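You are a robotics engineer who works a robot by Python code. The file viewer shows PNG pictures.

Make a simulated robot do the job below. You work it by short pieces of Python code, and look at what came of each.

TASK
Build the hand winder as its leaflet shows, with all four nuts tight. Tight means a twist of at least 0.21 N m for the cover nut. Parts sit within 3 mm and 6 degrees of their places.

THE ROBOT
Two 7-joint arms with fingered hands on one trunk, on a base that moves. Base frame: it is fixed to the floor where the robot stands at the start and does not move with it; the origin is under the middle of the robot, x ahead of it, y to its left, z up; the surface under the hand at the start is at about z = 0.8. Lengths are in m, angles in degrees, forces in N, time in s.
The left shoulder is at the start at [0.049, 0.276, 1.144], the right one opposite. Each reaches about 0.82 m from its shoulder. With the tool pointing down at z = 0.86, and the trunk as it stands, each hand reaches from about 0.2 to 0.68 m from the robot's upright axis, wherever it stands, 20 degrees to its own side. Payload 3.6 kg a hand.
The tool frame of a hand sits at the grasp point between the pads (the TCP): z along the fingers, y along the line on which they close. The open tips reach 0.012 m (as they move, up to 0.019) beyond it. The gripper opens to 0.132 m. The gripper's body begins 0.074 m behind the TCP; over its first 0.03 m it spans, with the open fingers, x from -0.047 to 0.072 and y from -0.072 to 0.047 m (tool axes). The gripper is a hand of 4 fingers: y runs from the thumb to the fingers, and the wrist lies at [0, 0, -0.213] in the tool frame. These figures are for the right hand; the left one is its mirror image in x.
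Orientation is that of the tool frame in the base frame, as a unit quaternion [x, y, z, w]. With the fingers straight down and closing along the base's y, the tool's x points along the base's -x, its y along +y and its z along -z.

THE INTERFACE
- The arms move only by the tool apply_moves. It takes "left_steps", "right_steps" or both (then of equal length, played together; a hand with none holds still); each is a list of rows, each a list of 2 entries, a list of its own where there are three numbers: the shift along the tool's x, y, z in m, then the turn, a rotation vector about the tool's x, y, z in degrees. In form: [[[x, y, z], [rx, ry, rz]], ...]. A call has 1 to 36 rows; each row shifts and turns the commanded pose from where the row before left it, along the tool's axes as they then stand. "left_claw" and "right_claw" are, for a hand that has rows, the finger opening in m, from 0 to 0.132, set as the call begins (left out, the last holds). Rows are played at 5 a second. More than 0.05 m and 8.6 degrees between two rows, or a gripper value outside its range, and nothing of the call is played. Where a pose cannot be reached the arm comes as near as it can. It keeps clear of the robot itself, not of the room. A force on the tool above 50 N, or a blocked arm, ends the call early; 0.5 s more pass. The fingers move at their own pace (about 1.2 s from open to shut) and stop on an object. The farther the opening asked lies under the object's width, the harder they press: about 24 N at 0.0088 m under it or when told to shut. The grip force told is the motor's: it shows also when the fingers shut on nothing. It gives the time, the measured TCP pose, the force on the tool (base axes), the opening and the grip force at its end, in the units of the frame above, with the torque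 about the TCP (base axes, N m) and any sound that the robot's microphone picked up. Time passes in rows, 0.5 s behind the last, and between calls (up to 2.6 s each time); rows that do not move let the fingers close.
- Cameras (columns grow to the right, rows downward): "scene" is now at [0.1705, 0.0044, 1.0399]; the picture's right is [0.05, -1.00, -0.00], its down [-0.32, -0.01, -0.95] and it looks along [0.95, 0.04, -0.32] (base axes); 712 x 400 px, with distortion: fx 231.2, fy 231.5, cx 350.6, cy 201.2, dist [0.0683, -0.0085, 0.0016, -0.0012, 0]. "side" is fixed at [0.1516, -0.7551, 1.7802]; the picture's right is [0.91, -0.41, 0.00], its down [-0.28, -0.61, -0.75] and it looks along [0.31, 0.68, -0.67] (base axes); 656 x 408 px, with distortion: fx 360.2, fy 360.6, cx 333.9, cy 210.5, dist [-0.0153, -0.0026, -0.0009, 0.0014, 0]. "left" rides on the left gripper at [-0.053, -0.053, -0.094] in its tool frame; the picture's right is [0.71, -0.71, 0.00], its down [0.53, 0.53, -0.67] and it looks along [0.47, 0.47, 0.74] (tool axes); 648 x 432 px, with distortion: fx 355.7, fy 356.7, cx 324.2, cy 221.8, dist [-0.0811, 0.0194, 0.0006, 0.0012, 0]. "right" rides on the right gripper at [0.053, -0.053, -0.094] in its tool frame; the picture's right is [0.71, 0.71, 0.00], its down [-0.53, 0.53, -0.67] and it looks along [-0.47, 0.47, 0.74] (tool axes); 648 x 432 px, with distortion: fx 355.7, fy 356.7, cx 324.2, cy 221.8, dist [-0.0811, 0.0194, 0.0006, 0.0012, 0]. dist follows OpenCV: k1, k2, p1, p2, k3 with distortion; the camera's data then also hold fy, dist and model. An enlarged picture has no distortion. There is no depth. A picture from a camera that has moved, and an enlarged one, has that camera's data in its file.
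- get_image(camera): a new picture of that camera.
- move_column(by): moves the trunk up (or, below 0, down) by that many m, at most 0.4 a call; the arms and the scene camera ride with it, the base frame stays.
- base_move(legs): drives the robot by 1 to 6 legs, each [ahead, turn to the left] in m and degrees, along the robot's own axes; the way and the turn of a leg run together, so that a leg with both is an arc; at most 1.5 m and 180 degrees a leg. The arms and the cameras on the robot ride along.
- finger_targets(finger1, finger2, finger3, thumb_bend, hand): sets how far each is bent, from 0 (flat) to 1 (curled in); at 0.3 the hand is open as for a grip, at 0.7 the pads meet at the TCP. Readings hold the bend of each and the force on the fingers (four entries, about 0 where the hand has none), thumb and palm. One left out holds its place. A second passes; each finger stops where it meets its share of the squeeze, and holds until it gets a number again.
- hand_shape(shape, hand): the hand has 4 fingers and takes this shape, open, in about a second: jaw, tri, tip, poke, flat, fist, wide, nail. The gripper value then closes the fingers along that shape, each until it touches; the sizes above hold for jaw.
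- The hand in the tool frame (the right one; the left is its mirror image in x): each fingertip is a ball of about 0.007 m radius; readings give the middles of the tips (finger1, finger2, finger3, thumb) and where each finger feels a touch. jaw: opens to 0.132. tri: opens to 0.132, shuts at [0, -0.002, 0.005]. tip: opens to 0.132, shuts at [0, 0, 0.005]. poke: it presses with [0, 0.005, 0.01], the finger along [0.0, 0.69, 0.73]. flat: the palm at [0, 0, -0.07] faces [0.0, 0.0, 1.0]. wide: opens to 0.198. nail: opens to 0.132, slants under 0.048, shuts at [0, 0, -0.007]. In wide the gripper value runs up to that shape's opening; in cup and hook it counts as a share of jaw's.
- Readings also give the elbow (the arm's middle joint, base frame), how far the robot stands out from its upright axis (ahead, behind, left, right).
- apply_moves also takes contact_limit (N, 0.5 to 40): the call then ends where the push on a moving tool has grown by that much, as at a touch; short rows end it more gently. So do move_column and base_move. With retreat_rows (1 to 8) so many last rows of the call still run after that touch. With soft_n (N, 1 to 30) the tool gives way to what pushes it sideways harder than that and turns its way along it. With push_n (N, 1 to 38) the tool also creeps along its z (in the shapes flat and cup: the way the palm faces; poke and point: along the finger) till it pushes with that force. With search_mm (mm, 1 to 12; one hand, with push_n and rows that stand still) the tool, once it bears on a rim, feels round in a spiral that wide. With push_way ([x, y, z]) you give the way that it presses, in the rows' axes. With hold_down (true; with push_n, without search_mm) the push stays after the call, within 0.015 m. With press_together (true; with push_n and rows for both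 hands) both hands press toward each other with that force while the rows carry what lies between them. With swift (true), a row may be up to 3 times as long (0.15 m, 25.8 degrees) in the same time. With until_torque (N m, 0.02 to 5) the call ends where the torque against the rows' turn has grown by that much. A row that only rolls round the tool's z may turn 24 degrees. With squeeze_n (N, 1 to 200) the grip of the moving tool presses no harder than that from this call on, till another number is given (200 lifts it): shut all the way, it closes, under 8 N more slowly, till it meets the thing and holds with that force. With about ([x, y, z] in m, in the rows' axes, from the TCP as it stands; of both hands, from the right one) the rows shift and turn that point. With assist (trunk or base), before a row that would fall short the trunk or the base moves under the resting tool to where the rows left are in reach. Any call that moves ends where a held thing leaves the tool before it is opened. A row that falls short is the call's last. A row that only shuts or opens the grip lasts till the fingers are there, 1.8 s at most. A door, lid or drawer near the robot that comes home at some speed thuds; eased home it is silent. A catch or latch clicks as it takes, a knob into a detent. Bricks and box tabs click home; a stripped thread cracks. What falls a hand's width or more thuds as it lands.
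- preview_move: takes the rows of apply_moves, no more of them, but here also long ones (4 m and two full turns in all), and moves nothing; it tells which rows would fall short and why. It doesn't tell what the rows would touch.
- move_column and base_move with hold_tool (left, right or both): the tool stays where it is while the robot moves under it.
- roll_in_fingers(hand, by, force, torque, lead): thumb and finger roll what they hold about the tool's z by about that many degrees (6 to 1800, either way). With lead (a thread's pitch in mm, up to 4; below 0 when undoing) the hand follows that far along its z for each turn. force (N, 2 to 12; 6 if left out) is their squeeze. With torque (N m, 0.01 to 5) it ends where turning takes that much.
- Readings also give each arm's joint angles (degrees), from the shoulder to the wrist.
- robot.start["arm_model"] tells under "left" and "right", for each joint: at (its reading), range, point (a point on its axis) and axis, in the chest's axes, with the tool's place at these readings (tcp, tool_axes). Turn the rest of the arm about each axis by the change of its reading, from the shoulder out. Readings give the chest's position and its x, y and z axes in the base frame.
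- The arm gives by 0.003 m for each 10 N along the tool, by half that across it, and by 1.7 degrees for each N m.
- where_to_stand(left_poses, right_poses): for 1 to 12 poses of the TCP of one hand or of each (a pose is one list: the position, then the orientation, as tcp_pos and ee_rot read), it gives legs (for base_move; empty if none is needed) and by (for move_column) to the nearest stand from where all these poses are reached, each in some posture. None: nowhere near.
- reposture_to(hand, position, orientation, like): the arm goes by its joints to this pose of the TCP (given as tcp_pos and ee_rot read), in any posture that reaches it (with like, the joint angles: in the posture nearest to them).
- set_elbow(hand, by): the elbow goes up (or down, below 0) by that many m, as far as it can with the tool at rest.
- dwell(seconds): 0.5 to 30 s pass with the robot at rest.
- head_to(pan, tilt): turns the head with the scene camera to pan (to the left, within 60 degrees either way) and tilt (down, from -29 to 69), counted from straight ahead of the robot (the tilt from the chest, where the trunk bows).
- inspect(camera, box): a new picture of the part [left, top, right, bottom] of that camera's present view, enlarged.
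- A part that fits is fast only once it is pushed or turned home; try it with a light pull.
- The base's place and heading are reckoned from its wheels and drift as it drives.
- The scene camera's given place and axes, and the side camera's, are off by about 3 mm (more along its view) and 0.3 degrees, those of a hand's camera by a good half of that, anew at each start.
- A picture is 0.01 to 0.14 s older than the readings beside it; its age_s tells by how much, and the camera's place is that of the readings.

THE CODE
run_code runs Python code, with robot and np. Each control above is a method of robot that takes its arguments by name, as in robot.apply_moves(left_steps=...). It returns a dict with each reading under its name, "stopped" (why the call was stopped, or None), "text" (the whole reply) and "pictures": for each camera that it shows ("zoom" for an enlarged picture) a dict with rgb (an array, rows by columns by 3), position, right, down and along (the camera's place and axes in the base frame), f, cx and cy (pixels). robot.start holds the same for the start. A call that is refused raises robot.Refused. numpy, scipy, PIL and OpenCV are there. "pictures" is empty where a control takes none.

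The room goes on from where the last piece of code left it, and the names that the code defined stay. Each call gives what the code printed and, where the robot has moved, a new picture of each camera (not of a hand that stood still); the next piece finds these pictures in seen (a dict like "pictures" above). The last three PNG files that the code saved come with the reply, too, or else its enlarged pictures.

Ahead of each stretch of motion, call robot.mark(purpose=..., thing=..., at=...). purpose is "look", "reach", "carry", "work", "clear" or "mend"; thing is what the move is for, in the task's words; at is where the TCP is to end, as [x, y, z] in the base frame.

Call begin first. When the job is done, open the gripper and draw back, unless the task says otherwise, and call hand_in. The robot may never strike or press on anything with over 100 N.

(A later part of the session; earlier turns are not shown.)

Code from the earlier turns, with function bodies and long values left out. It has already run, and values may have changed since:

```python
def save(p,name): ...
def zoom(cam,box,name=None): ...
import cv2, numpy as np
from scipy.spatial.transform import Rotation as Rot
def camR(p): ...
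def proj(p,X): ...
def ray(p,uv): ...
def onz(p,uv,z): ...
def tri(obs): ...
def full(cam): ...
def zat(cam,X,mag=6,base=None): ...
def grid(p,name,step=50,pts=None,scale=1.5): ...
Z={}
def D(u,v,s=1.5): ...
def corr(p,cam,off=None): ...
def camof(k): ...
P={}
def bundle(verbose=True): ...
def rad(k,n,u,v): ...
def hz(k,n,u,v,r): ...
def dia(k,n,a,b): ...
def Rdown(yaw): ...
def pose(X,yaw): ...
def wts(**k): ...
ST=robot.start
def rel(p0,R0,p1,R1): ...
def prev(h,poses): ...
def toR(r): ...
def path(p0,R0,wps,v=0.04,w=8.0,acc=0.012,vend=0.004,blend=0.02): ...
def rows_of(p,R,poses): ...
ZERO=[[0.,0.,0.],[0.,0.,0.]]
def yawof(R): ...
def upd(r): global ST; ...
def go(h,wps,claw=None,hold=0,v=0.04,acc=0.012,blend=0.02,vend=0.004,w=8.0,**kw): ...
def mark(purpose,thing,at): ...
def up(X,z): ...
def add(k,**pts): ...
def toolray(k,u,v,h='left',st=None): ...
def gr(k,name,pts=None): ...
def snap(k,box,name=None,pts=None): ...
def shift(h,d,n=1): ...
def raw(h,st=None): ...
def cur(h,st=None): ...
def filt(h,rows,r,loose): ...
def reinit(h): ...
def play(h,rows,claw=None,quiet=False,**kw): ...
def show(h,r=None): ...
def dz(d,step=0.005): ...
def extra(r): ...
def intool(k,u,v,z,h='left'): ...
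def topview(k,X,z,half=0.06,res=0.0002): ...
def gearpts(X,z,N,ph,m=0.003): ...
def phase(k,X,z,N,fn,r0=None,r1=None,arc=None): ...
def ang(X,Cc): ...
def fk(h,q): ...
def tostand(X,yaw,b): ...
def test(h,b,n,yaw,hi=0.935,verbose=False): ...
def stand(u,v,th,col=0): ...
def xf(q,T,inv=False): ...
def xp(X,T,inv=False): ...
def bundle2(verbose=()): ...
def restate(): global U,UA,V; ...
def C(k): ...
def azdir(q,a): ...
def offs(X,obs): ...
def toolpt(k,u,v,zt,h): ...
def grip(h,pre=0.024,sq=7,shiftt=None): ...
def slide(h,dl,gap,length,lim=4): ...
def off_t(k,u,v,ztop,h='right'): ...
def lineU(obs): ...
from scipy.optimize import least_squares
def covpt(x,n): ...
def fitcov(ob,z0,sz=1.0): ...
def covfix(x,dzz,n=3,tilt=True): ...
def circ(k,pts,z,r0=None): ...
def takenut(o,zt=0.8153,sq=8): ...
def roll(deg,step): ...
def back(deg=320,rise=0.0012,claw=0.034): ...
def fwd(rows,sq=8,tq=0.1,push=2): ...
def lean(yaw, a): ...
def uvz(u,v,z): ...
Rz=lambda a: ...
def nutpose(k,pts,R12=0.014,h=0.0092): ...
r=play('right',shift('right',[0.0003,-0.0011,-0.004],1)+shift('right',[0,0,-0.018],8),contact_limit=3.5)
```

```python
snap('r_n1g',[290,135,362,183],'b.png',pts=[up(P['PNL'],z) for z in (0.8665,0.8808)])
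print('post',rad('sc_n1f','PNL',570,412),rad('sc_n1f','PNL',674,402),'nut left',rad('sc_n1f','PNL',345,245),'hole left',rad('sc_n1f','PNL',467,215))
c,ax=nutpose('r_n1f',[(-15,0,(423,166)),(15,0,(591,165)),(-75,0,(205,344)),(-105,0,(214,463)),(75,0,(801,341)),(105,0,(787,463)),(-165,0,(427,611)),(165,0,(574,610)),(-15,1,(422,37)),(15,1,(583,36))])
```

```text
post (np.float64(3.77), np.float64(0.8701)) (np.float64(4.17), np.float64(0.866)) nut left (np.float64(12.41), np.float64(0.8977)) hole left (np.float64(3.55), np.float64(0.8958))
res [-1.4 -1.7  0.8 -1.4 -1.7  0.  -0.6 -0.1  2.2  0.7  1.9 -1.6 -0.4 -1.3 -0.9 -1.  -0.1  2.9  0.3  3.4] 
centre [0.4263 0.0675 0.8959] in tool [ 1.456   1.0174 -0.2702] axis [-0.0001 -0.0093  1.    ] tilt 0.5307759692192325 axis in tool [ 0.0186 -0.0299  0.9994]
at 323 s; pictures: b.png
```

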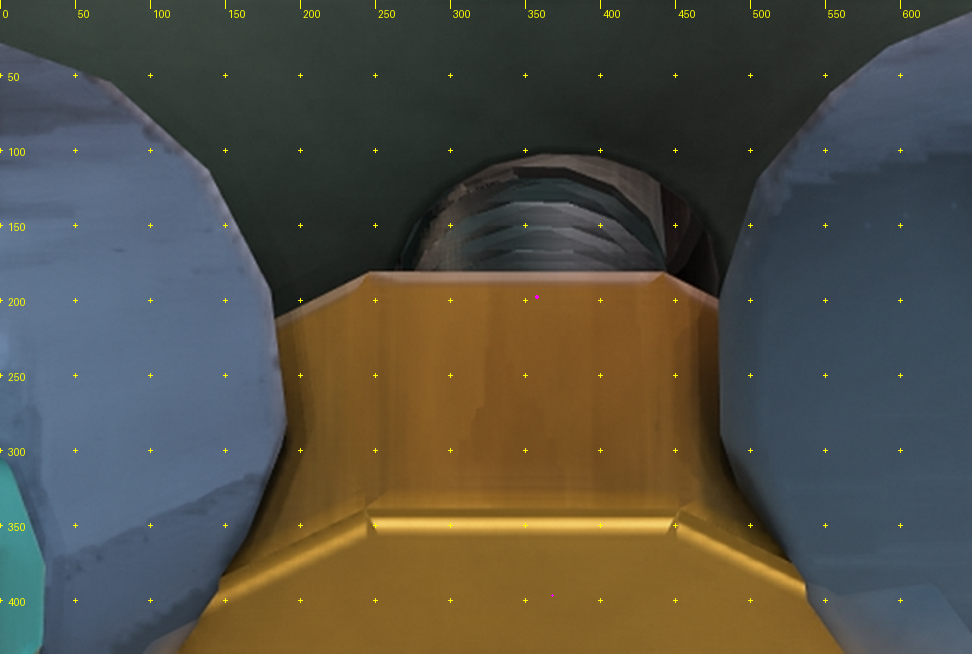

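```python
r=play('right',shift('right',[-0.0005,0.00068,0.0003],1)+[ZERO]+shift('right',[0,0,-0.014],7),contact_limit=4)
print(r['right_touch'])
snap('r_n1f',[272,150,380,240],'a.png')
Z['sc_n1f']=zat('scene',up(P['PNL'],0.885),6); gr('sc_n1f','c.png',pts=[up(P['PNL'],z) for z in (0.8665,0.8808,0.887,0.902)])
```

```text
!! off chain [ 0.0002 -0.0003  0.004 ]
right t 324.9 read [0.427  0.0664 0.8859] est [0.427  0.0664 0.8858] yaw -20.1 zax [0.0263 0.0339] F [1.1, 2.5, 2.1] M [0.01, -0.01, -0.02] w 0.0218 grip 8.0 stopped: None
   tips [[0.017, 0.0, 0.0047], [-0.0001, 0.0175, 0.0062], [-0.0165, -0.0002, 0.0045], [0.0003, -0.016, 0.005]] ff [7.8, 8.3, 6.5, 0.0, 7.2, 0.1] q [84.9, 13.9, -72.6, 92.6, -100.5, 90.5, -119.4]
[[0.0131, -0.0006, 0.0053], [0.0018, 0.0133, 0.0054], [-0.0132, 0.0012, 0.0043], [-0.0015, -0.0116, 0.0051]]
at 325 s; pictures: scene, right, side, a.png, c.png
```

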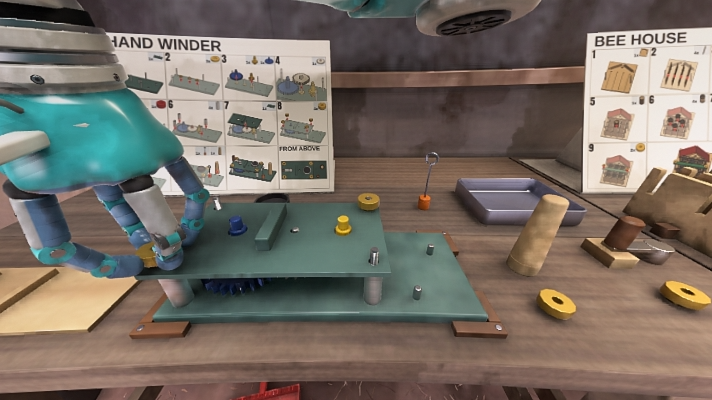

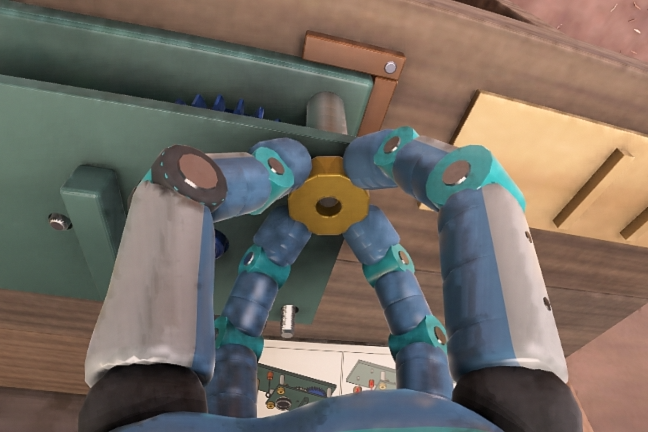

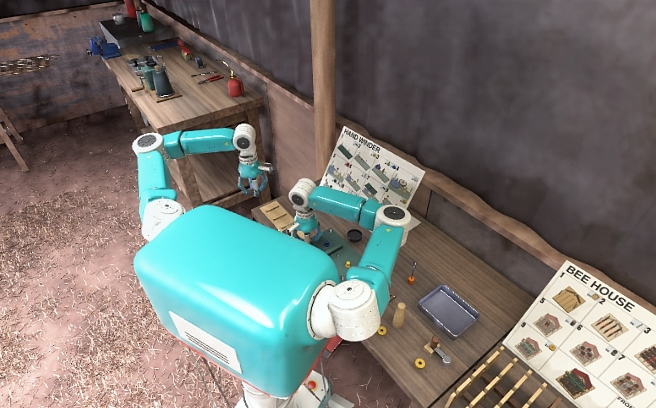

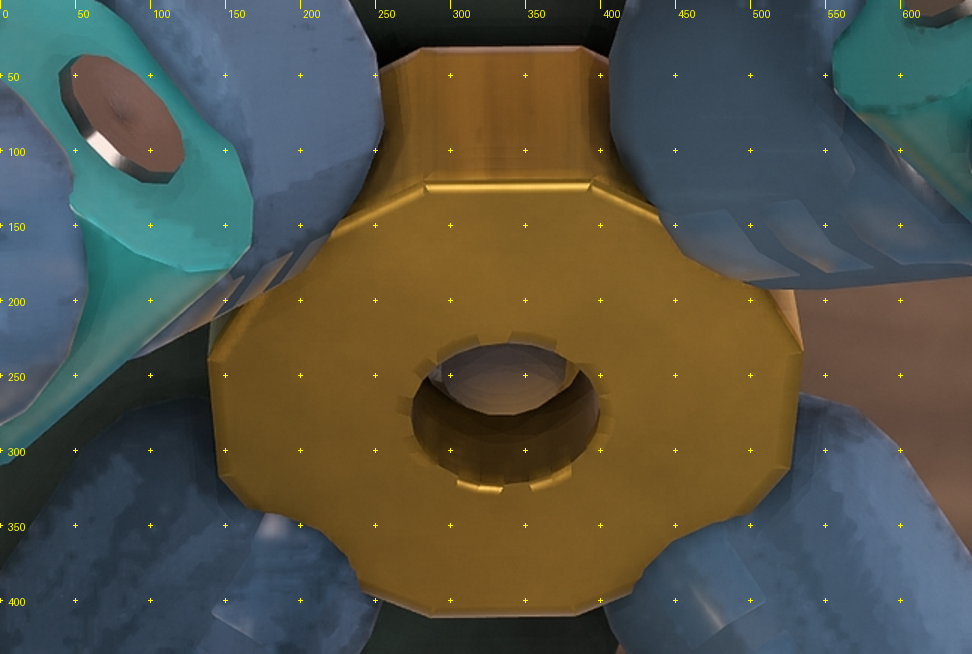

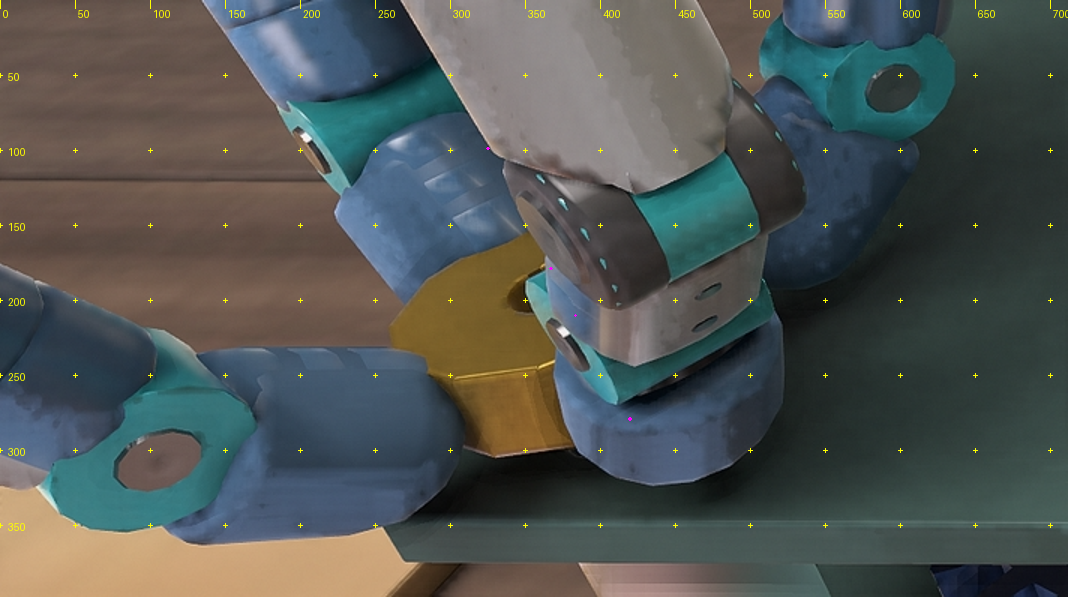

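```python
print(r['text'][-900:])
print(prev('right',[(cur('right')[0],340),(cur('right')[0],240),(cur('right')[0],140),(cur('right')[0],58)]))
```

```text
, 2.1]
right_moment: [0.01, -0.01, -0.02]
right_width: 0.0218
right_finger_force: 8.0
right_shape: jaw
right_bend: [0.64, 0.63, 0.64, 0.64]
right_finger forces: [7.8, 8.3, 6.5, 0.0, 7.2, 0.1]
right_fingertips: [[0.017, 0.0, 0.0047], [-0.0001, 0.0175, 0.0062], [-0.0165, -0.0002, 0.0045], [0.0003, -0.016, 0.005]]
right_touch: [[0.0131, -0.0006, 0.0053], [0.0018, 0.0133, 0.0054], [-0.0132, 0.0012, 0.0043], [-0.0015, -0.0116, 0.0051]]
right_joint angles: [84.9, 13.9, -72.6, 92.6, -100.5, 90.5, -119.4]
right_elbow: [0.5843, -0.1795, 1.0992]
right joints allow a turn about the tool's z of: [300.0, -50.0]
trunk travel left (down, up): [-0.402, 0.273]
robot x, y, heading: [0.155, -0.1991, 36.4]
stands out: [0.47, 0.259, 0.592, 0.345]
chest position: [0.164, -0.1924, 1.1258]
chest axes: [[0.8033, 0.5944, -0.0382], [-0.5948, 0.8039, -0.0002], [0.0306, 0.0229, 0.9993]]
head pan, tilt: [-23.9, 30.0]
every row is in reach
right fingertips at the last pose, as now bent (base frame): [[0.418, 0.052, 0.878], [0.411, 0.076, 0.877], [0.436, 0.081, 0.879], [0.44, 0.058, 0.878]]
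at 325 s; pictures: scene, side
```

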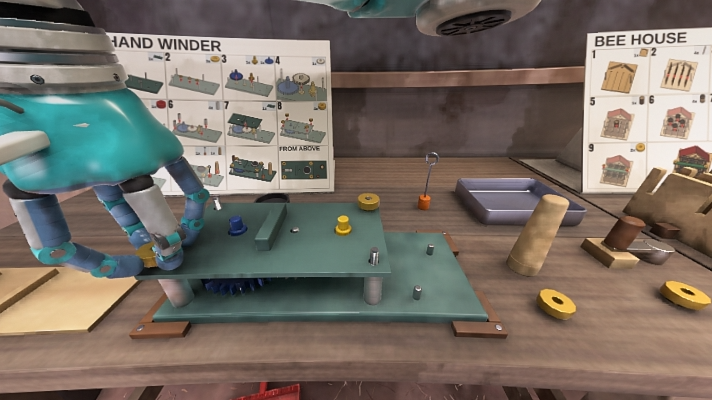

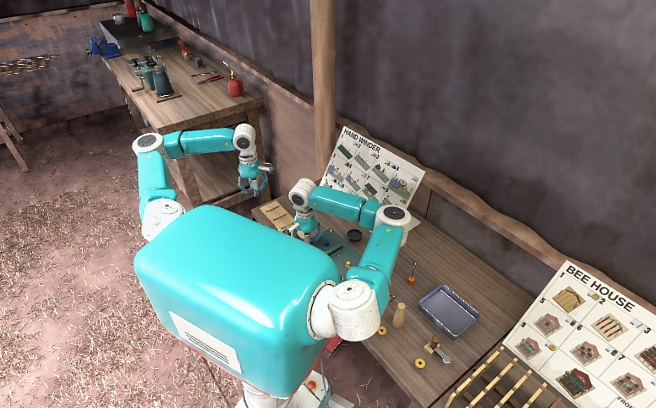

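```python
def j7(): return ST['right_joint angles'][6]
def centre_err():
    t=np.array(ST['right_fingertips']); R=cur('right')[1]
    return R.apply([(t[0,0]+t[2,0])/2,(t[1,1]+t[3,1])/2,0])
p,R=cur('right'); y=yawof(R)%360; bk=163+j7()
X=p+np.array([0.0002,0.0012,0]); 
mark('work','nut',up(X,0.881))
play('right',[ZERO]+rows_of(p,R,path(p,R,[(X,y+bk)],acc=0.03,vend=0.01)),claw=0.034)
def stroke(deg=318,sq=8,tq=0.2,push=2,step=24):
    r=play('right',[ZERO]+roll(10,10)+roll(deg-20,step)+roll(10,10),claw=0,squeeze_n=sq,push_n=push,until_torque=tq)
    print('   centre err mm',centre_err()*1e3,'touch z',[t and t[2] for t in r['right_touch']]); return r
r=stroke(push=3)
snap('r_n1f',[272,150,380,240],'a.png')
Z['sc_n1f']=zat('scene',up(P['PNL'],0.885),6); gr('sc_n1f','c.png',pts=[up(P['PNL'],z) for z in (0.8665,0.8808,0.887,0.902)])
```

```text
right t 327.7 read [0.4263 0.0673 0.8836] est [0.4268 0.0675 0.8847] yaw 23.5 zax [ 0.0024 -0.0015] F [0.0, 0.3, -0.5] M [-0.01, -0.02, 0.03] w 0.0342 grip 0.1 stopped: None
   tips [[0.0233, 0.0, 0.0048], [0.0005, 0.0236, 0.0051], [-0.0241, 0.0003, 0.0054], [0.0011, -0.0223, 0.0054]] ff [0.0, 0.0, 0.1, 0.0, 0.0, 0.1] q [86.8, 13.8, -74.6, 90.1, -96.4, 88.6, -164.4]
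right t 332.9 read [0.4279 0.0671 0.8806] est [0.4271 0.0673 0.8806] yaw 65.3 zax [0.0034 0.0022] F [1.4, 0.2, 2.8] M [0.04, -0.03, 0.05] w 0.0226 grip 7.7 stopped: None
   tips [[0.0171, 0.0003, 0.0048], [0.0001, 0.0176, 0.0045], [-0.0181, 0.0001, 0.0051], [-0.0001, -0.0172, 0.0051]] ff [6.7, 6.8, 6.9, 0.1, 7.6, 0.0] q [74.4, 8.7, -61.0, 90.0, -110.3, 102.8, 150.4]
   centre err mm [0.0257 0.5379 0.0002] touch z [0.0046, 0.0052, 0.005, 0.0036]
at 333 s; pictures: scene, right, side, a.png, c.png
```

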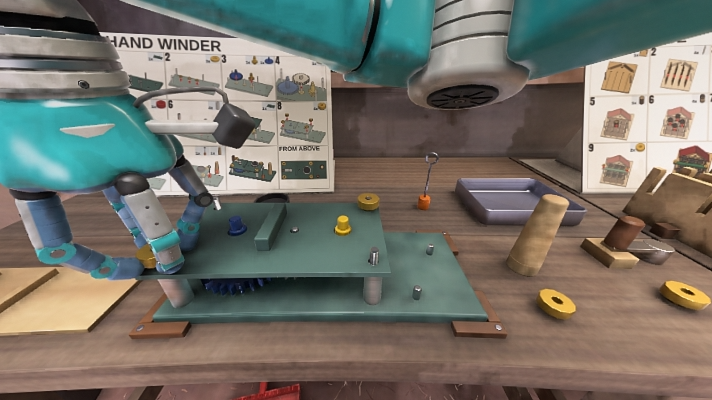

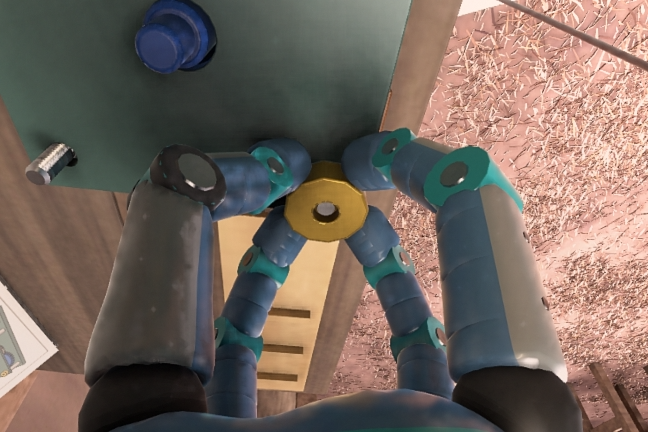

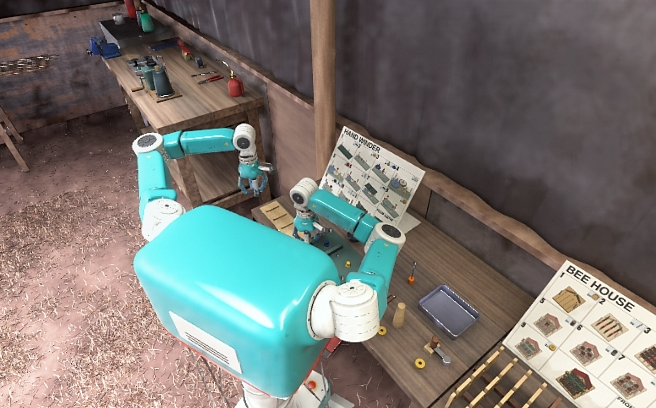

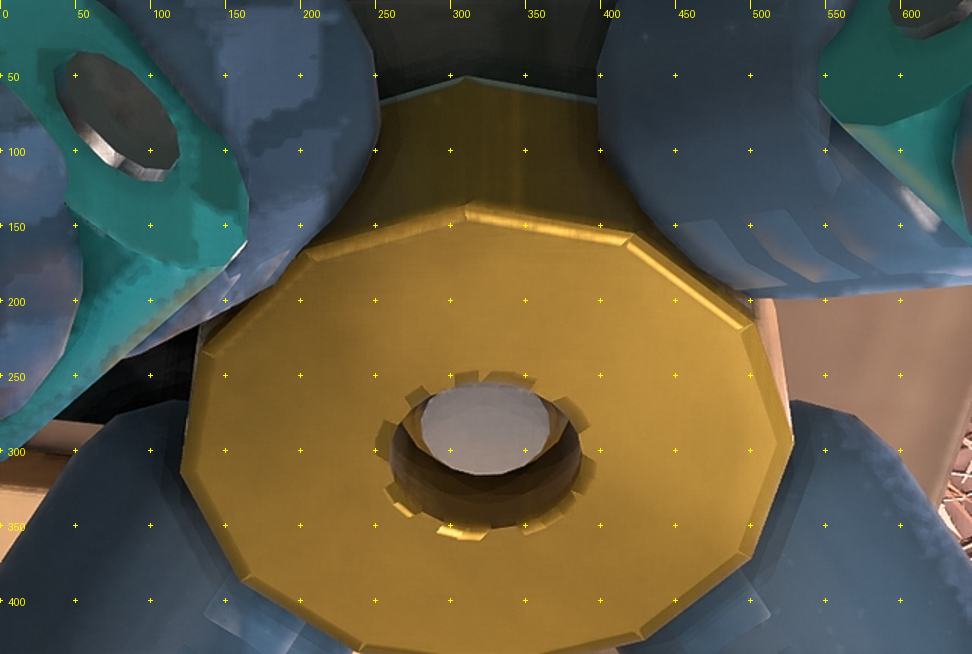

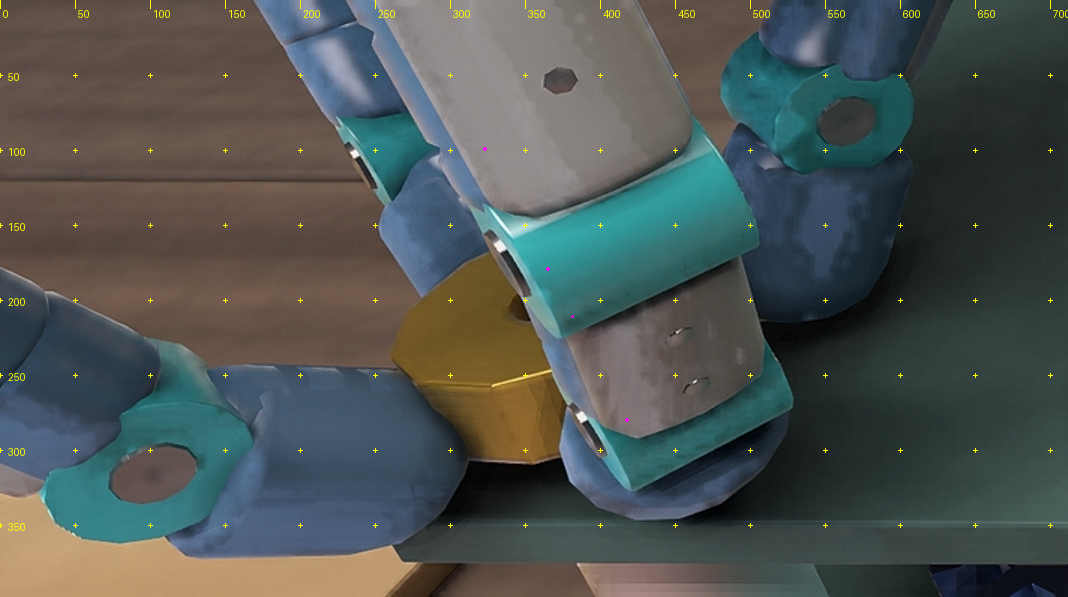

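```python
def ret(rise,deg=None,d=(0,0,0)):
    deg=deg or 318; R=cur('right')[1]; t=R.inv().apply(np.array(d)+[0,0,rise])
    return play('right',[ZERO,[[float(x) for x in t],[0.,0.,-8.]]]+roll(-(deg-20),24)+[[[0.,0.,0.],[0.,0.,-12.]]],claw=0.034,quiet=True)
ret(0.003); r=stroke()
if not r['stopped']:
    ret(0.0015); r=stroke()
snap('r_n1f',[272,150,380,240],'a.png')
Z['sc_n1f']=zat('scene',up(P['PNL'],0.885),6); gr('sc_n1f','c.png',pts=[up(P['PNL'],z) for z in (0.8665,0.8808,0.887,0.902)])
```

```text
right t 342.6 read [0.4273 0.0681 0.8814] est [0.4273 0.0676 0.8814] yaw 65.5 zax [0.0017 0.0011] F [0.6, 2.0, 2.5] M [0.04, -0.04, 0.03] w 0.0219 grip 8.4 stopped: None
   tips [[0.0169, 0.0003, 0.0042], [0.0, 0.0178, 0.0048], [-0.0166, -0.0003, 0.0046], [0.0003, -0.0159, 0.0053]] ff [6.4, 7.6, 8.3, 0.1, 7.1, 0.0] q [82.1, 12.5, -70.0, 90.0, -101.3, 93.4, 152.6]
   centre err mm [-0.9266  0.2576 -0.0012] touch z [0.0053, 0.0054, 0.005, 0.0056]
right t 352.3 read [0.4291 0.0674 0.8795] est [0.4276 0.0674 0.8795] yaw 65.5 zax [0. 0.] F [-0.1, 2.9, 2.5] M [-0.01, 0.0, 0.01] w 0.0239 grip 7.9 stopped: None
   tips [[0.0172, 0.0, 0.0033], [0.0001, 0.018, 0.0034], [-0.0175, 0.0005, 0.0045], [-0.0002, -0.0164, 0.0055]] ff [6.6, 7.1, 7.9, 0.1, 6.7, 0.0] q [86.5, 14.0, -75.2, 90.0, -96.4, 87.9, 153.4]
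   centre err mm [-0.6662  0.4676 -0.0002] touch z [0.0037, 0.0038, 0.0052, 0.0051]
at 352 s; pictures: scene, side, a.png, c.png
```

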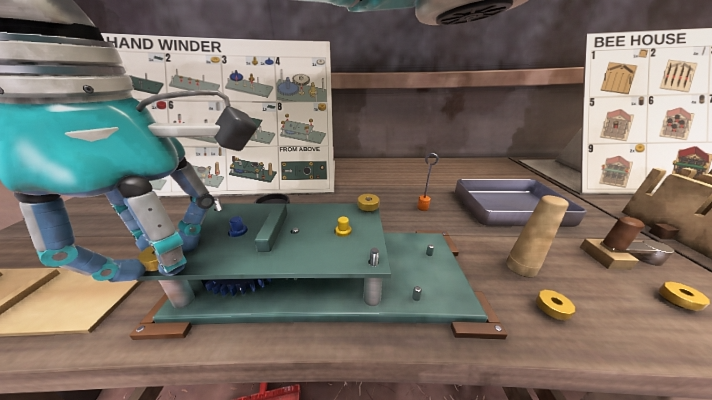

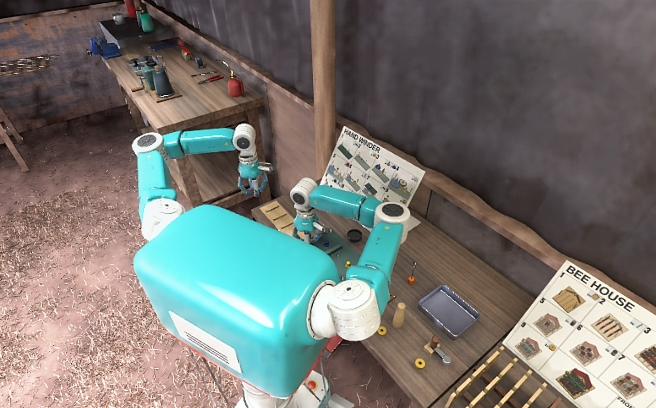

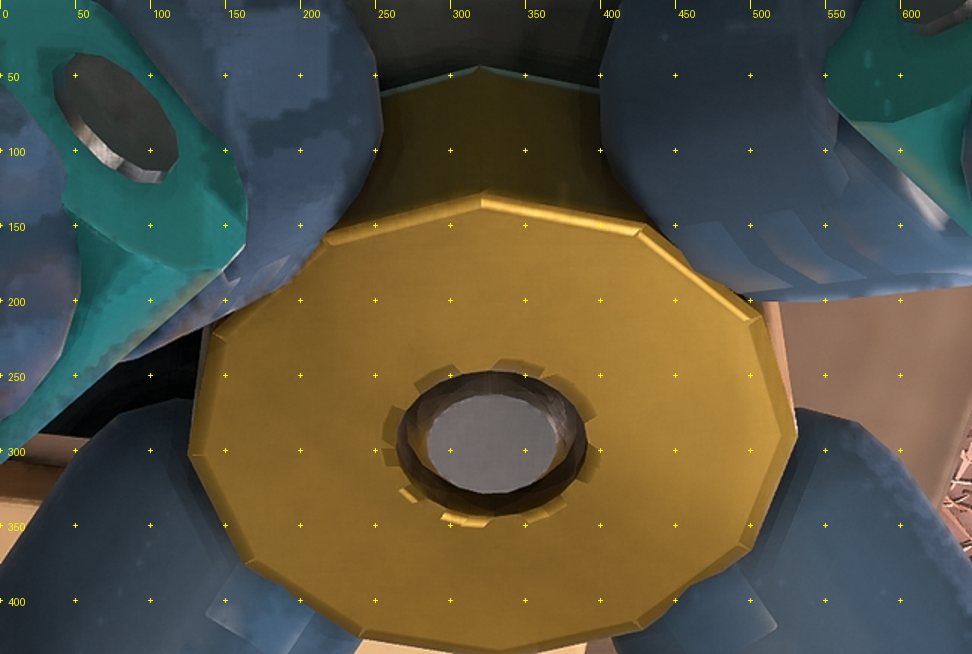

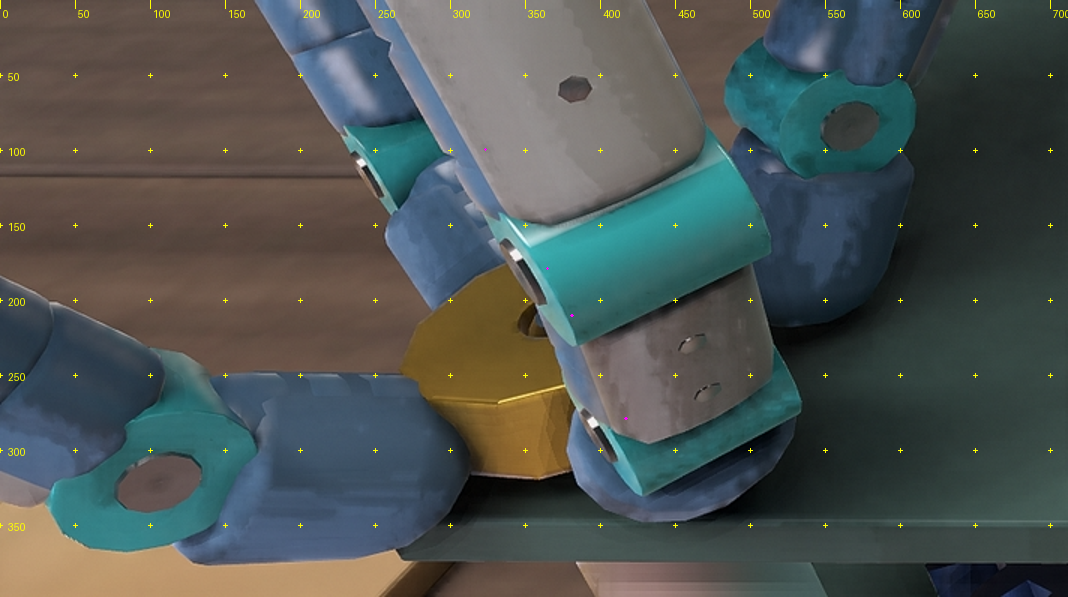

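```python
def final(rise=0.003,d=(0,0,0)):
    ret(rise,d=d); j0=j7()
    r=play('right',[ZERO]*2+roll(10,10)+roll(96,24)+roll(180,12),claw=0,squeeze_n=16,until_torque=0.22)
    print('   turned',j7()-j0,'touch z',[t and t[2] for t in r['right_touch']]); return r
def nip(deg=15):
    snap('r_t1',[272,150,380,240],'a.png')
    r=play('right',roll(deg,3.8)+[ZERO]*2,until_torque=0.5)
    snap('r_t2',[272,150,380,240],'b.png'); print('   moment',r['right_moment'],r.get('right_mean force'),[t and t[2] for t in r['right_touch']]); return r
r=final(0.003,(-0.0004,0.0007,0))
if r['stopped']: r=nip()
```

```text
>> stopped in row 14 (right hand): the torque grew by the amount asked; the commanded pose is now the measured one
right t 360.9 read [0.4267 0.0677 0.8807] est [0.427  0.068  0.8807] yaw -158.7 zax [-0.002  -0.0004] F [0.1, 1.9, -0.5] M [0.03, -0.01, -0.01] w 0.0228 grip 16.3 stopped: stopped in row 14 (right hand): the torque grew by the amount asked; the commanded pose is now the measured one
   tips [[0.0171, 0.0, 0.0046], [-0.0005, 0.0172, 0.0034], [-0.0159, -0.0001, 0.0051], [-0.0001, -0.0171, 0.0046]] ff [12.5, 13.9, 14.3, 0.0, 15.9, 0.0] q [89.7, 14.6, -78.4, 90.0, -93.2, 84.5, 17.8]
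   turned 182.4 touch z [0.0039, 0.0041, 0.0058, 0.0051]
right t 363.4 read [0.4266 0.0677 0.8806] est [0.427  0.068  0.8807] yaw -173.1 zax [-0.004  -0.0002] F [-0.1, 2.0, -0.1] M [0.01, -0.02, 0.27] w 0.0236 grip 15.9 stopped: None
   tips [[0.0171, 0.0, 0.0046], [-0.0005, 0.0172, 0.0034], [-0.0159, -0.0001, 0.0051], [0.0005, -0.0172, 0.0049]] ff [13.0, 14.6, 14.3, 0.0, 17.1, 0.1] q [89.4, 14.7, -78.1, 90.0, -93.3, 84.6, 32.2]
   moment [0.01, -0.02, 0.27] [0.19, 2.54, -0.17] [0.0035, 0.0044, 0.0051, 0.0041]
at 363 s; pictures: scene, right, side, a.png, b.png
```

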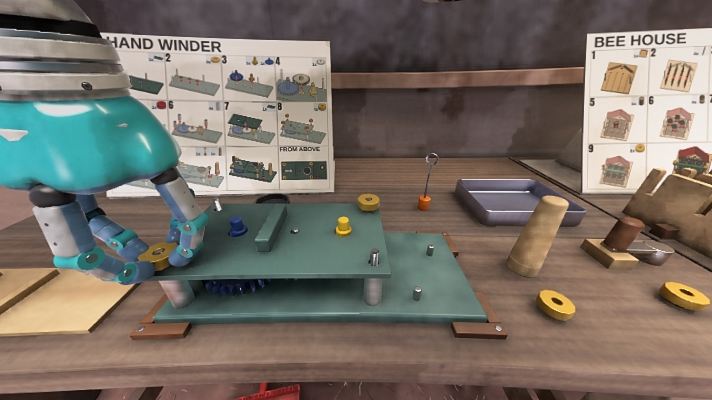

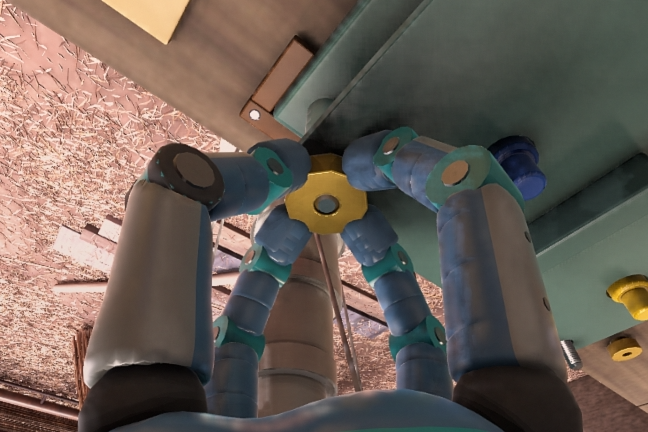

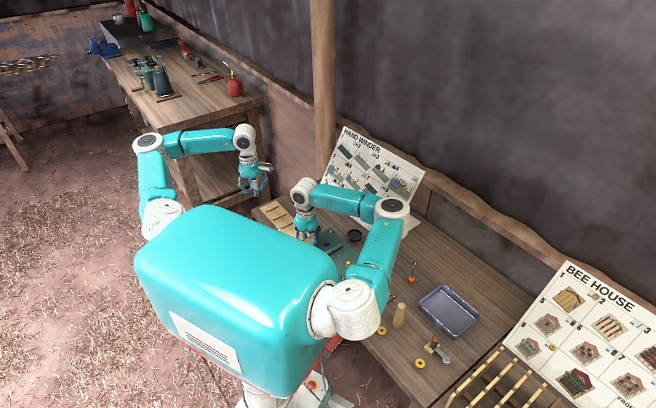

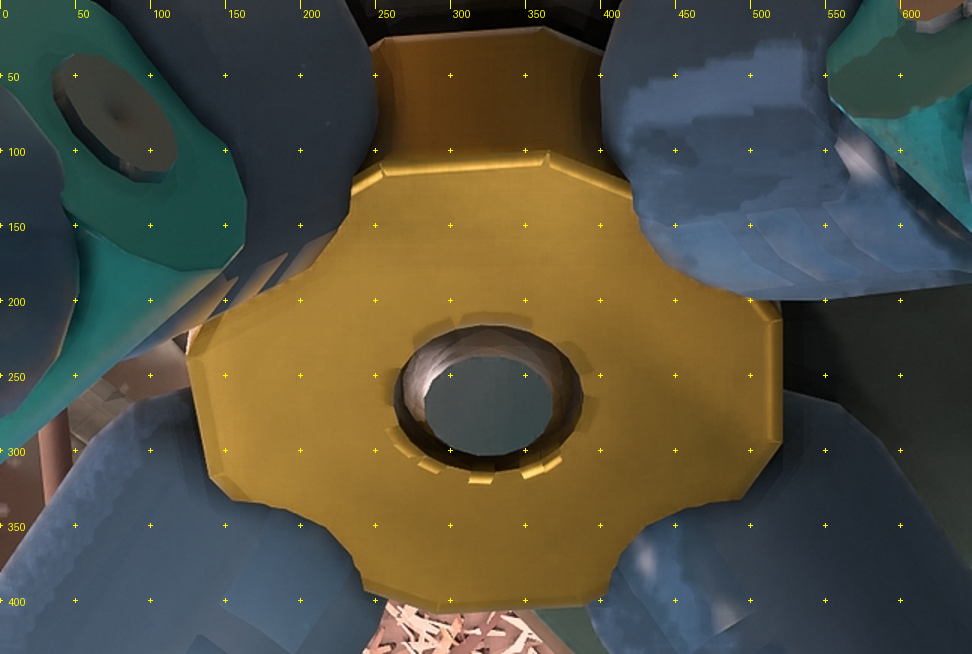

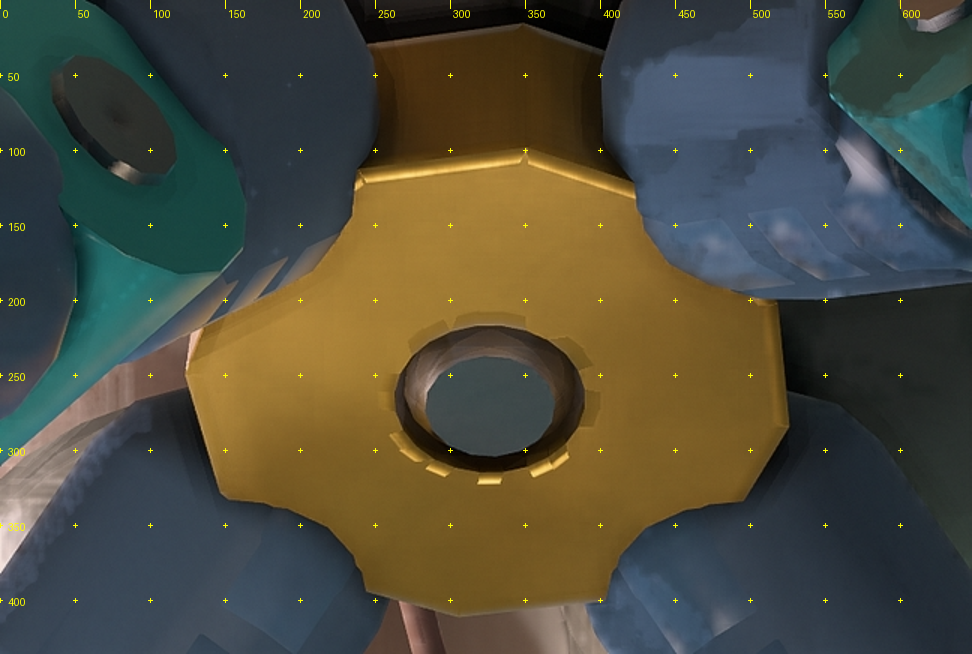

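```python
r=nip(12)
```

```text
right t 365.1 read [0.4266 0.0676 0.8805] est [0.427  0.0679 0.8806] yaw 175.1 zax [-0.0059  0.0023] F [0.5, 2.3, 0.2] M [0.05, -0.03, 0.34] w 0.0239 grip 15.9 stopped: None
   tips [[0.0171, 0.0, 0.0046], [-0.0005, 0.0172, 0.0034], [-0.0159, -0.0001, 0.0051], [0.0005, -0.0172, 0.0049]] ff [13.5, 14.5, 14.1, 0.1, 17.1, 0.0] q [89.2, 14.7, -77.9, 90.1, -93.4, 84.7, 44.0]
   moment [0.05, -0.03, 0.34] [0.46, 2.76, -0.01] [0.0047, 0.0033, 0.0052, 0.0044]
at 365 s; pictures: scene, right, side, a.png, b.png
```

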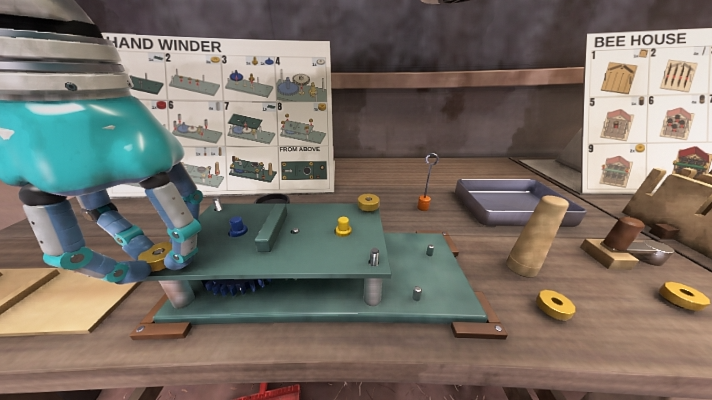

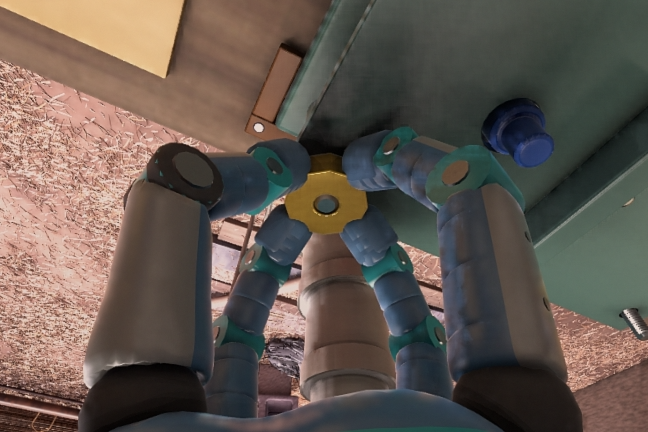

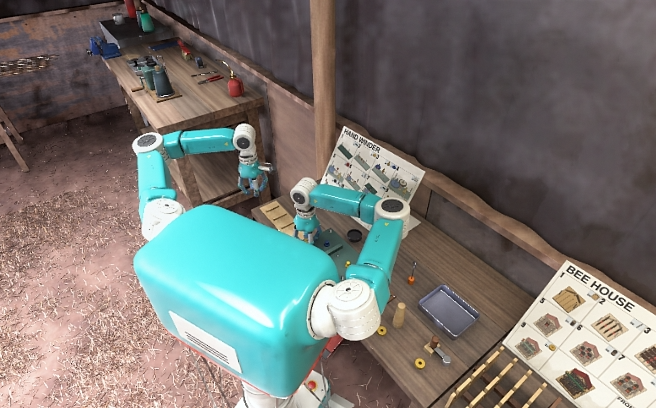

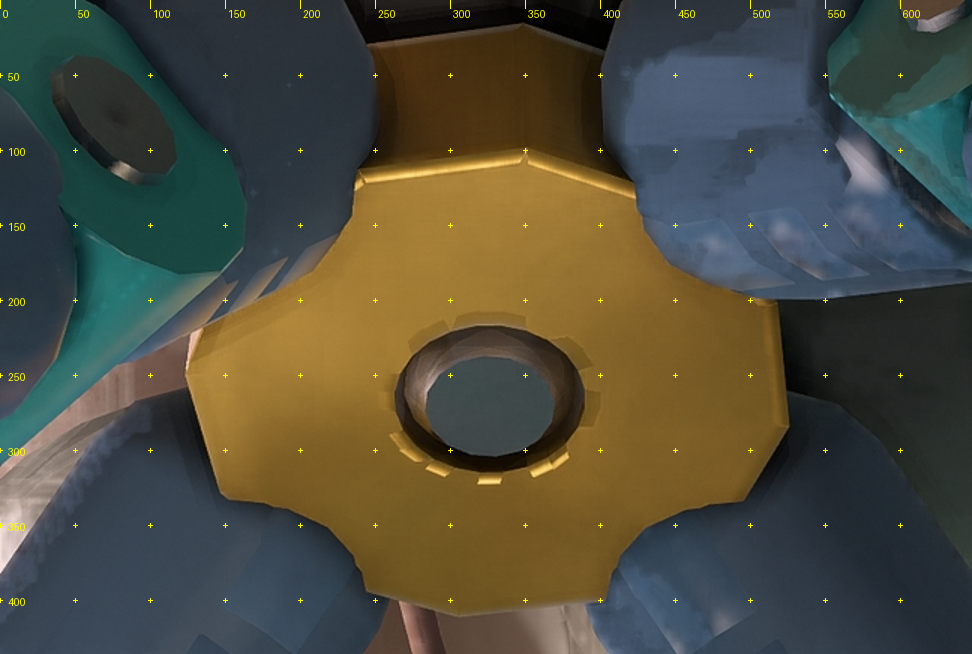

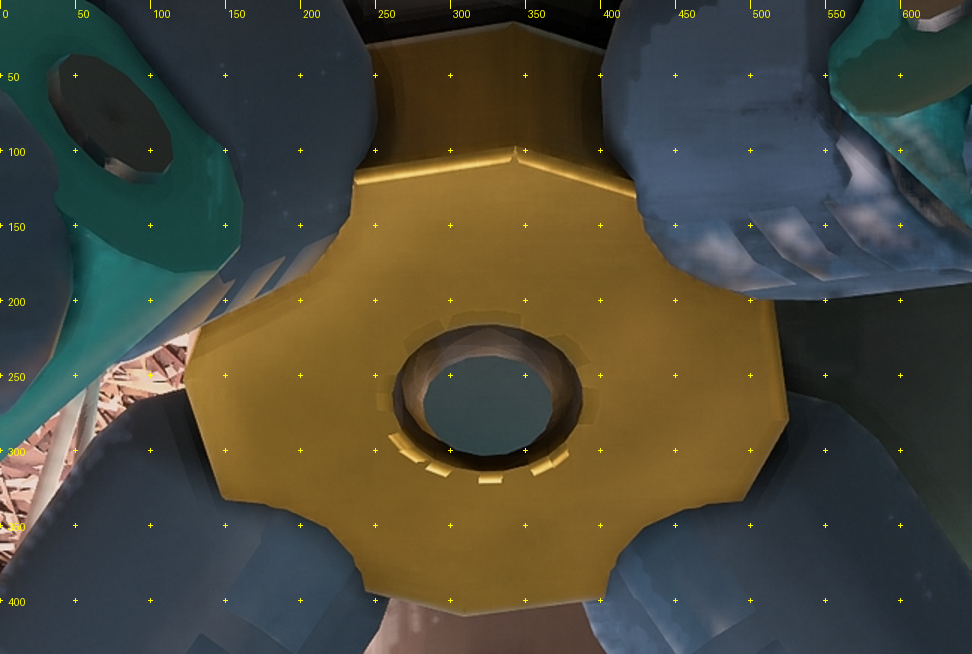

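```python
p0,R0=cur('right'); y0=yawof(R0)%360
tg={'N3':(P['N3'],0.815),'N4':(P['N4'],0.815),'CRH':(P['CRH'],0.818),'CONE':(P['CONE'],0.88),'K1':(P['K1'],0.83),'K2':(P['K2'],0.89),'GUI':(P['GUI'],0.816),'PFL':(P['PFL'],0.88),'PNR':(P['PNR'],0.88),'A1':(P['A1'],0.885)}
def tst(n,yaw,col,hi=0.95):
    X,z=tg[n]; dzc=np.array([0,0,-col])
    t=prev('right',[(up(p0,0.93)+dzc,y0),((up(p0,0.95)+up(X,hi))/2+dzc,(y0+yaw)/2),(up(X,hi)+dzc,yaw),(up(X,z)+dzc,yaw)]).split('\n')[0]
    return t
for col in (0,0.08,0.15,0.22):
    print('col',col)
    for n in tg:
        o=[tst(n,y,col) for y in (200,300,360)]
        print('  ',n,['ok' if t.startswith('every') else t[29:120] for t in o])
```

```text
col 0
   N3 ['row 3, 4 (row 3: joint 4, 6 at its end (1 is at the shoulder); short by 0.118 m and 8.0 deg', 'row 3, 4 (row 3: joint 4, 6 at its end (1 is at the shoulder); short by 0.118 m and 38.0 de', 'row 3, 4 (row 3: joint 4, 6 at its end (1 is at the shoulder); short by 0.115 m and 57.0 de']
   N4 ['row 3, 4 (row 3: joint 4, 6 at its end (1 is at the shoulder); short by 0.244 m and 13.0 de', 'row 3, 4 (row 3: joint 4, 6 at its end (1 is at the shoulder); short by 0.244 m and 59.0 de', 'row 3, 4 (row 3: joint 4, 6 at its end (1 is at the shoulder); short by 0.243 m and 87.0 de']
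   CRH ['row 3, 4 (row 3: joint 4, 6 at its end (1 is at the shoulder); short by 0.221 m and 10.0 de', 'row 3 (row 3: joint 4, 6 at its end (1 is at the shoulder); short by 0.222 m and 50.0 degre', 'row 3, 4 (row 3: joint 4, 6 at its end (1 is at the shoulder); short by 0.22 m and 73.0 deg']
   CONE ['row 3, 4 (row 3: joint 4, 6 at its end (1 is at the shoulder); short by 0.045 m and 3.0 deg', 'row 3, 4 (row 3: joint 4, 6 at its end (1 is at the shoulder); short by 0.044 m and 15.0 de', 'row 3, 4 (row 3: joint 4, 6 at its end (1 is at the shoulder); short by 0.045 m and 22.0 de']
   K1 ['ok', 'ok', 'ok']
   K2 ['ok', 'ok', 'ok']
   GUI ['ok', 'ok', 'row 3, 4 (row 3: joint 7 at its end (1 is at the shoulder); short by 0.008 m and 4.0 degree']
   PFL ['ok', 'ok', 'ok']
   PNR ['ok', 'ok', 'ok']
   A1 ['ok', 'ok', 'ok']
col 0.08
   N3 ['row 3, 4 (row 3: joint 4 at its end (1 is at the shoulder); short by 0.117 m and 8.0 degree', 'row 3, 4 (row 3: joint 4 at its end (1 is at the shoulder); short by 0.116 m and 38.0 degre', 'row 3, 4 (row 3: joint 4, 6 at its end (1 is at the shoulder); short by 0.109 m and 53.0 de']
   N4 ['row 3, 4 (row 3: joint 4 at its end (1 is at the shoulder); short by 0.243 m and 12.0 degre', 'row 3, 4 (row 3: joint 4 at its end (1 is at the shoulder); short by 0.243 m and 59.0 degre', 'row 3, 4 (row 3: joint 4, 6 at its end (1 is at the shoulder); short by 0.234 m and 84.0 de']
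   CRH ['row 3 (row 3: joint 4, 6 at its end (1 is at the shoulder); short by 0.195 m and 9.0 degree', 'row 3 (row 3: joint 4, 6 at its end (1 is at the shoulder); short by 0.198 m and 44.0 degre', 'row 3, 4 (row 3: joint 4, 6 at its end (1 is at the shoulder); short by 0.2 m and 67.0 degr']
   CONE ['ok', 'row 3 (row 3: joint 4, 6 at its end (1 is at the shoulder); short by 0.012 m and 4.0 degree', 'ok']
   K1 ['ok', 'ok', 'ok']
   K2 ['ok', 'ok', 'ok']
   GUI ['ok', 'ok', 'row 3, 4 (row 3: joint 7 at its end (1 is at the shoulder); short by 0.008 m and 4.0 degree']
   PFL ['ok', 'ok', 'ok']
   PNR ['ok', 'ok', 'ok']
   A1 ['ok', 'ok', 'ok']
col 0.15
   N3 ['row 3, 4 (row 3: joint 3, 4 at its end (1 is at the shoulder); short by 0.059 m and 4.0 deg', 'row 3, 4 (row 3: joint 4 at its end (1 is at the shoulder); short by 0.064 m and 22.0 degre', 'row 3, 4 (row 3: joint 3, 4 at its end (1 is at the shoulder); short by 0.06 m and 30.0 deg']
   N4 ['row 3, 4 (row 3: joint 3, 4 at its end (1 is at the shoulder); short by 0.183 m and 9.0 deg', 'row 3, 4 (row 3: joint 4 at its end (1 is at the shoulder); short by 0.185 m and 45.0 degre', 'row 3, 4 (row 3: joint 3, 4 at its end (1 is at the shoulder); short by 0.185 m and 66.0 de']
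   CRH ['ok', 'ok', 'row 3, 4 (row 3: joint 7 at its end (1 is at the shoulder); short by 0.039 m and 12.0 degre']
   CONE ['ok', 'ok', 'ok']
   K1 ['ok', 'ok', 'ok']
   K2 ['ok', 'ok', 'ok']
   GUI ['ok', 'ok', 'row 3, 4 (row 3: joint 7 at its end (1 is at the shoulder); short by 0.006 m and 3.0 degree']
   PFL ['ok', 'ok', 'ok']
   PNR ['ok', 'ok', 'ok']
   A1 ['ok', 'ok', 'ok']
col 0.22
   N3 ['ok', 'ok', 'ok']
   N4 ['ok', 'ok', 'ok']
   CRH ['ok', 'ok', 'row 3 (row 3: joint 3, 7 at its end (1 is at the shoulder); short by 0.007 m and 2.0 degree']
   CONE ['ok', 'ok', 'ok']
   K1 ['ok', 'ok', 'ok']
   K2 ['ok', 'ok', 'ok']
   GUI ['ok', 'ok', 'row 3, 4 (row 3: joint 7 at its end (1 is at the shoulder); short by 0.004 m and 2.0 degree']
   PFL ['ok', 'ok', 'ok']
   PNR ['ok', 'ok', 'ok']
   A1 ['ok', 'ok', 'ok']
at 365 s; pictures: scene, side
```

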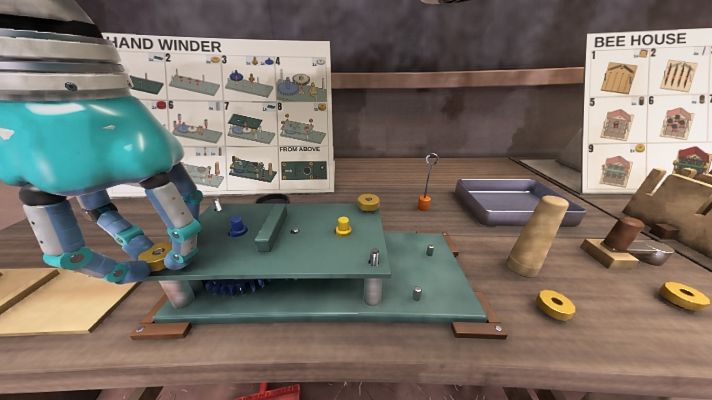

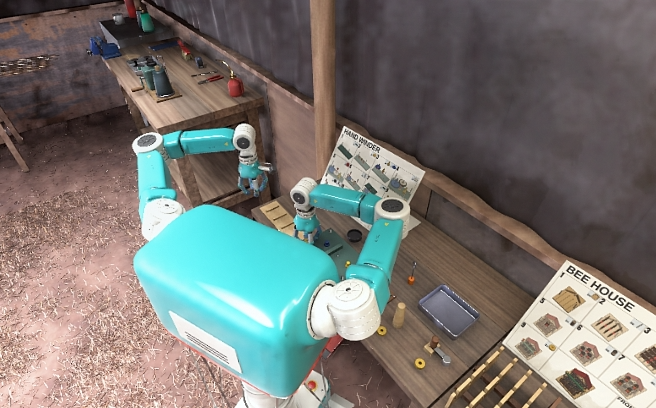

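```python
snap('sc_lo1',[480,180,640,330],'a.png',pts=[P['N3'],P['CONE'],up(P['CONE'],0.801),P['CRK'],P['CRH']])
snap('sc_lo2',[570,150,712,320],'b.png',pts=[P['N4'],P['CRK'],P['CRH']])
snap('sc_lo3',[390,140,470,220],'c.png',pts=[P['GUI']])
snap('sc_lo4',[575,205,695,272])
snap('sc_lo5',[490,185,590,285])
print([k for k in Z if k.startswith('sc_n2')])
```

```text
['sc_n2', 'sc_n2a', 'sc_n2c', 'sc_n2e', 'sc_n2f', 'sc_n2g', 'sc_n2h']
at 365 s; pictures: a.png, b.png, c.png
```

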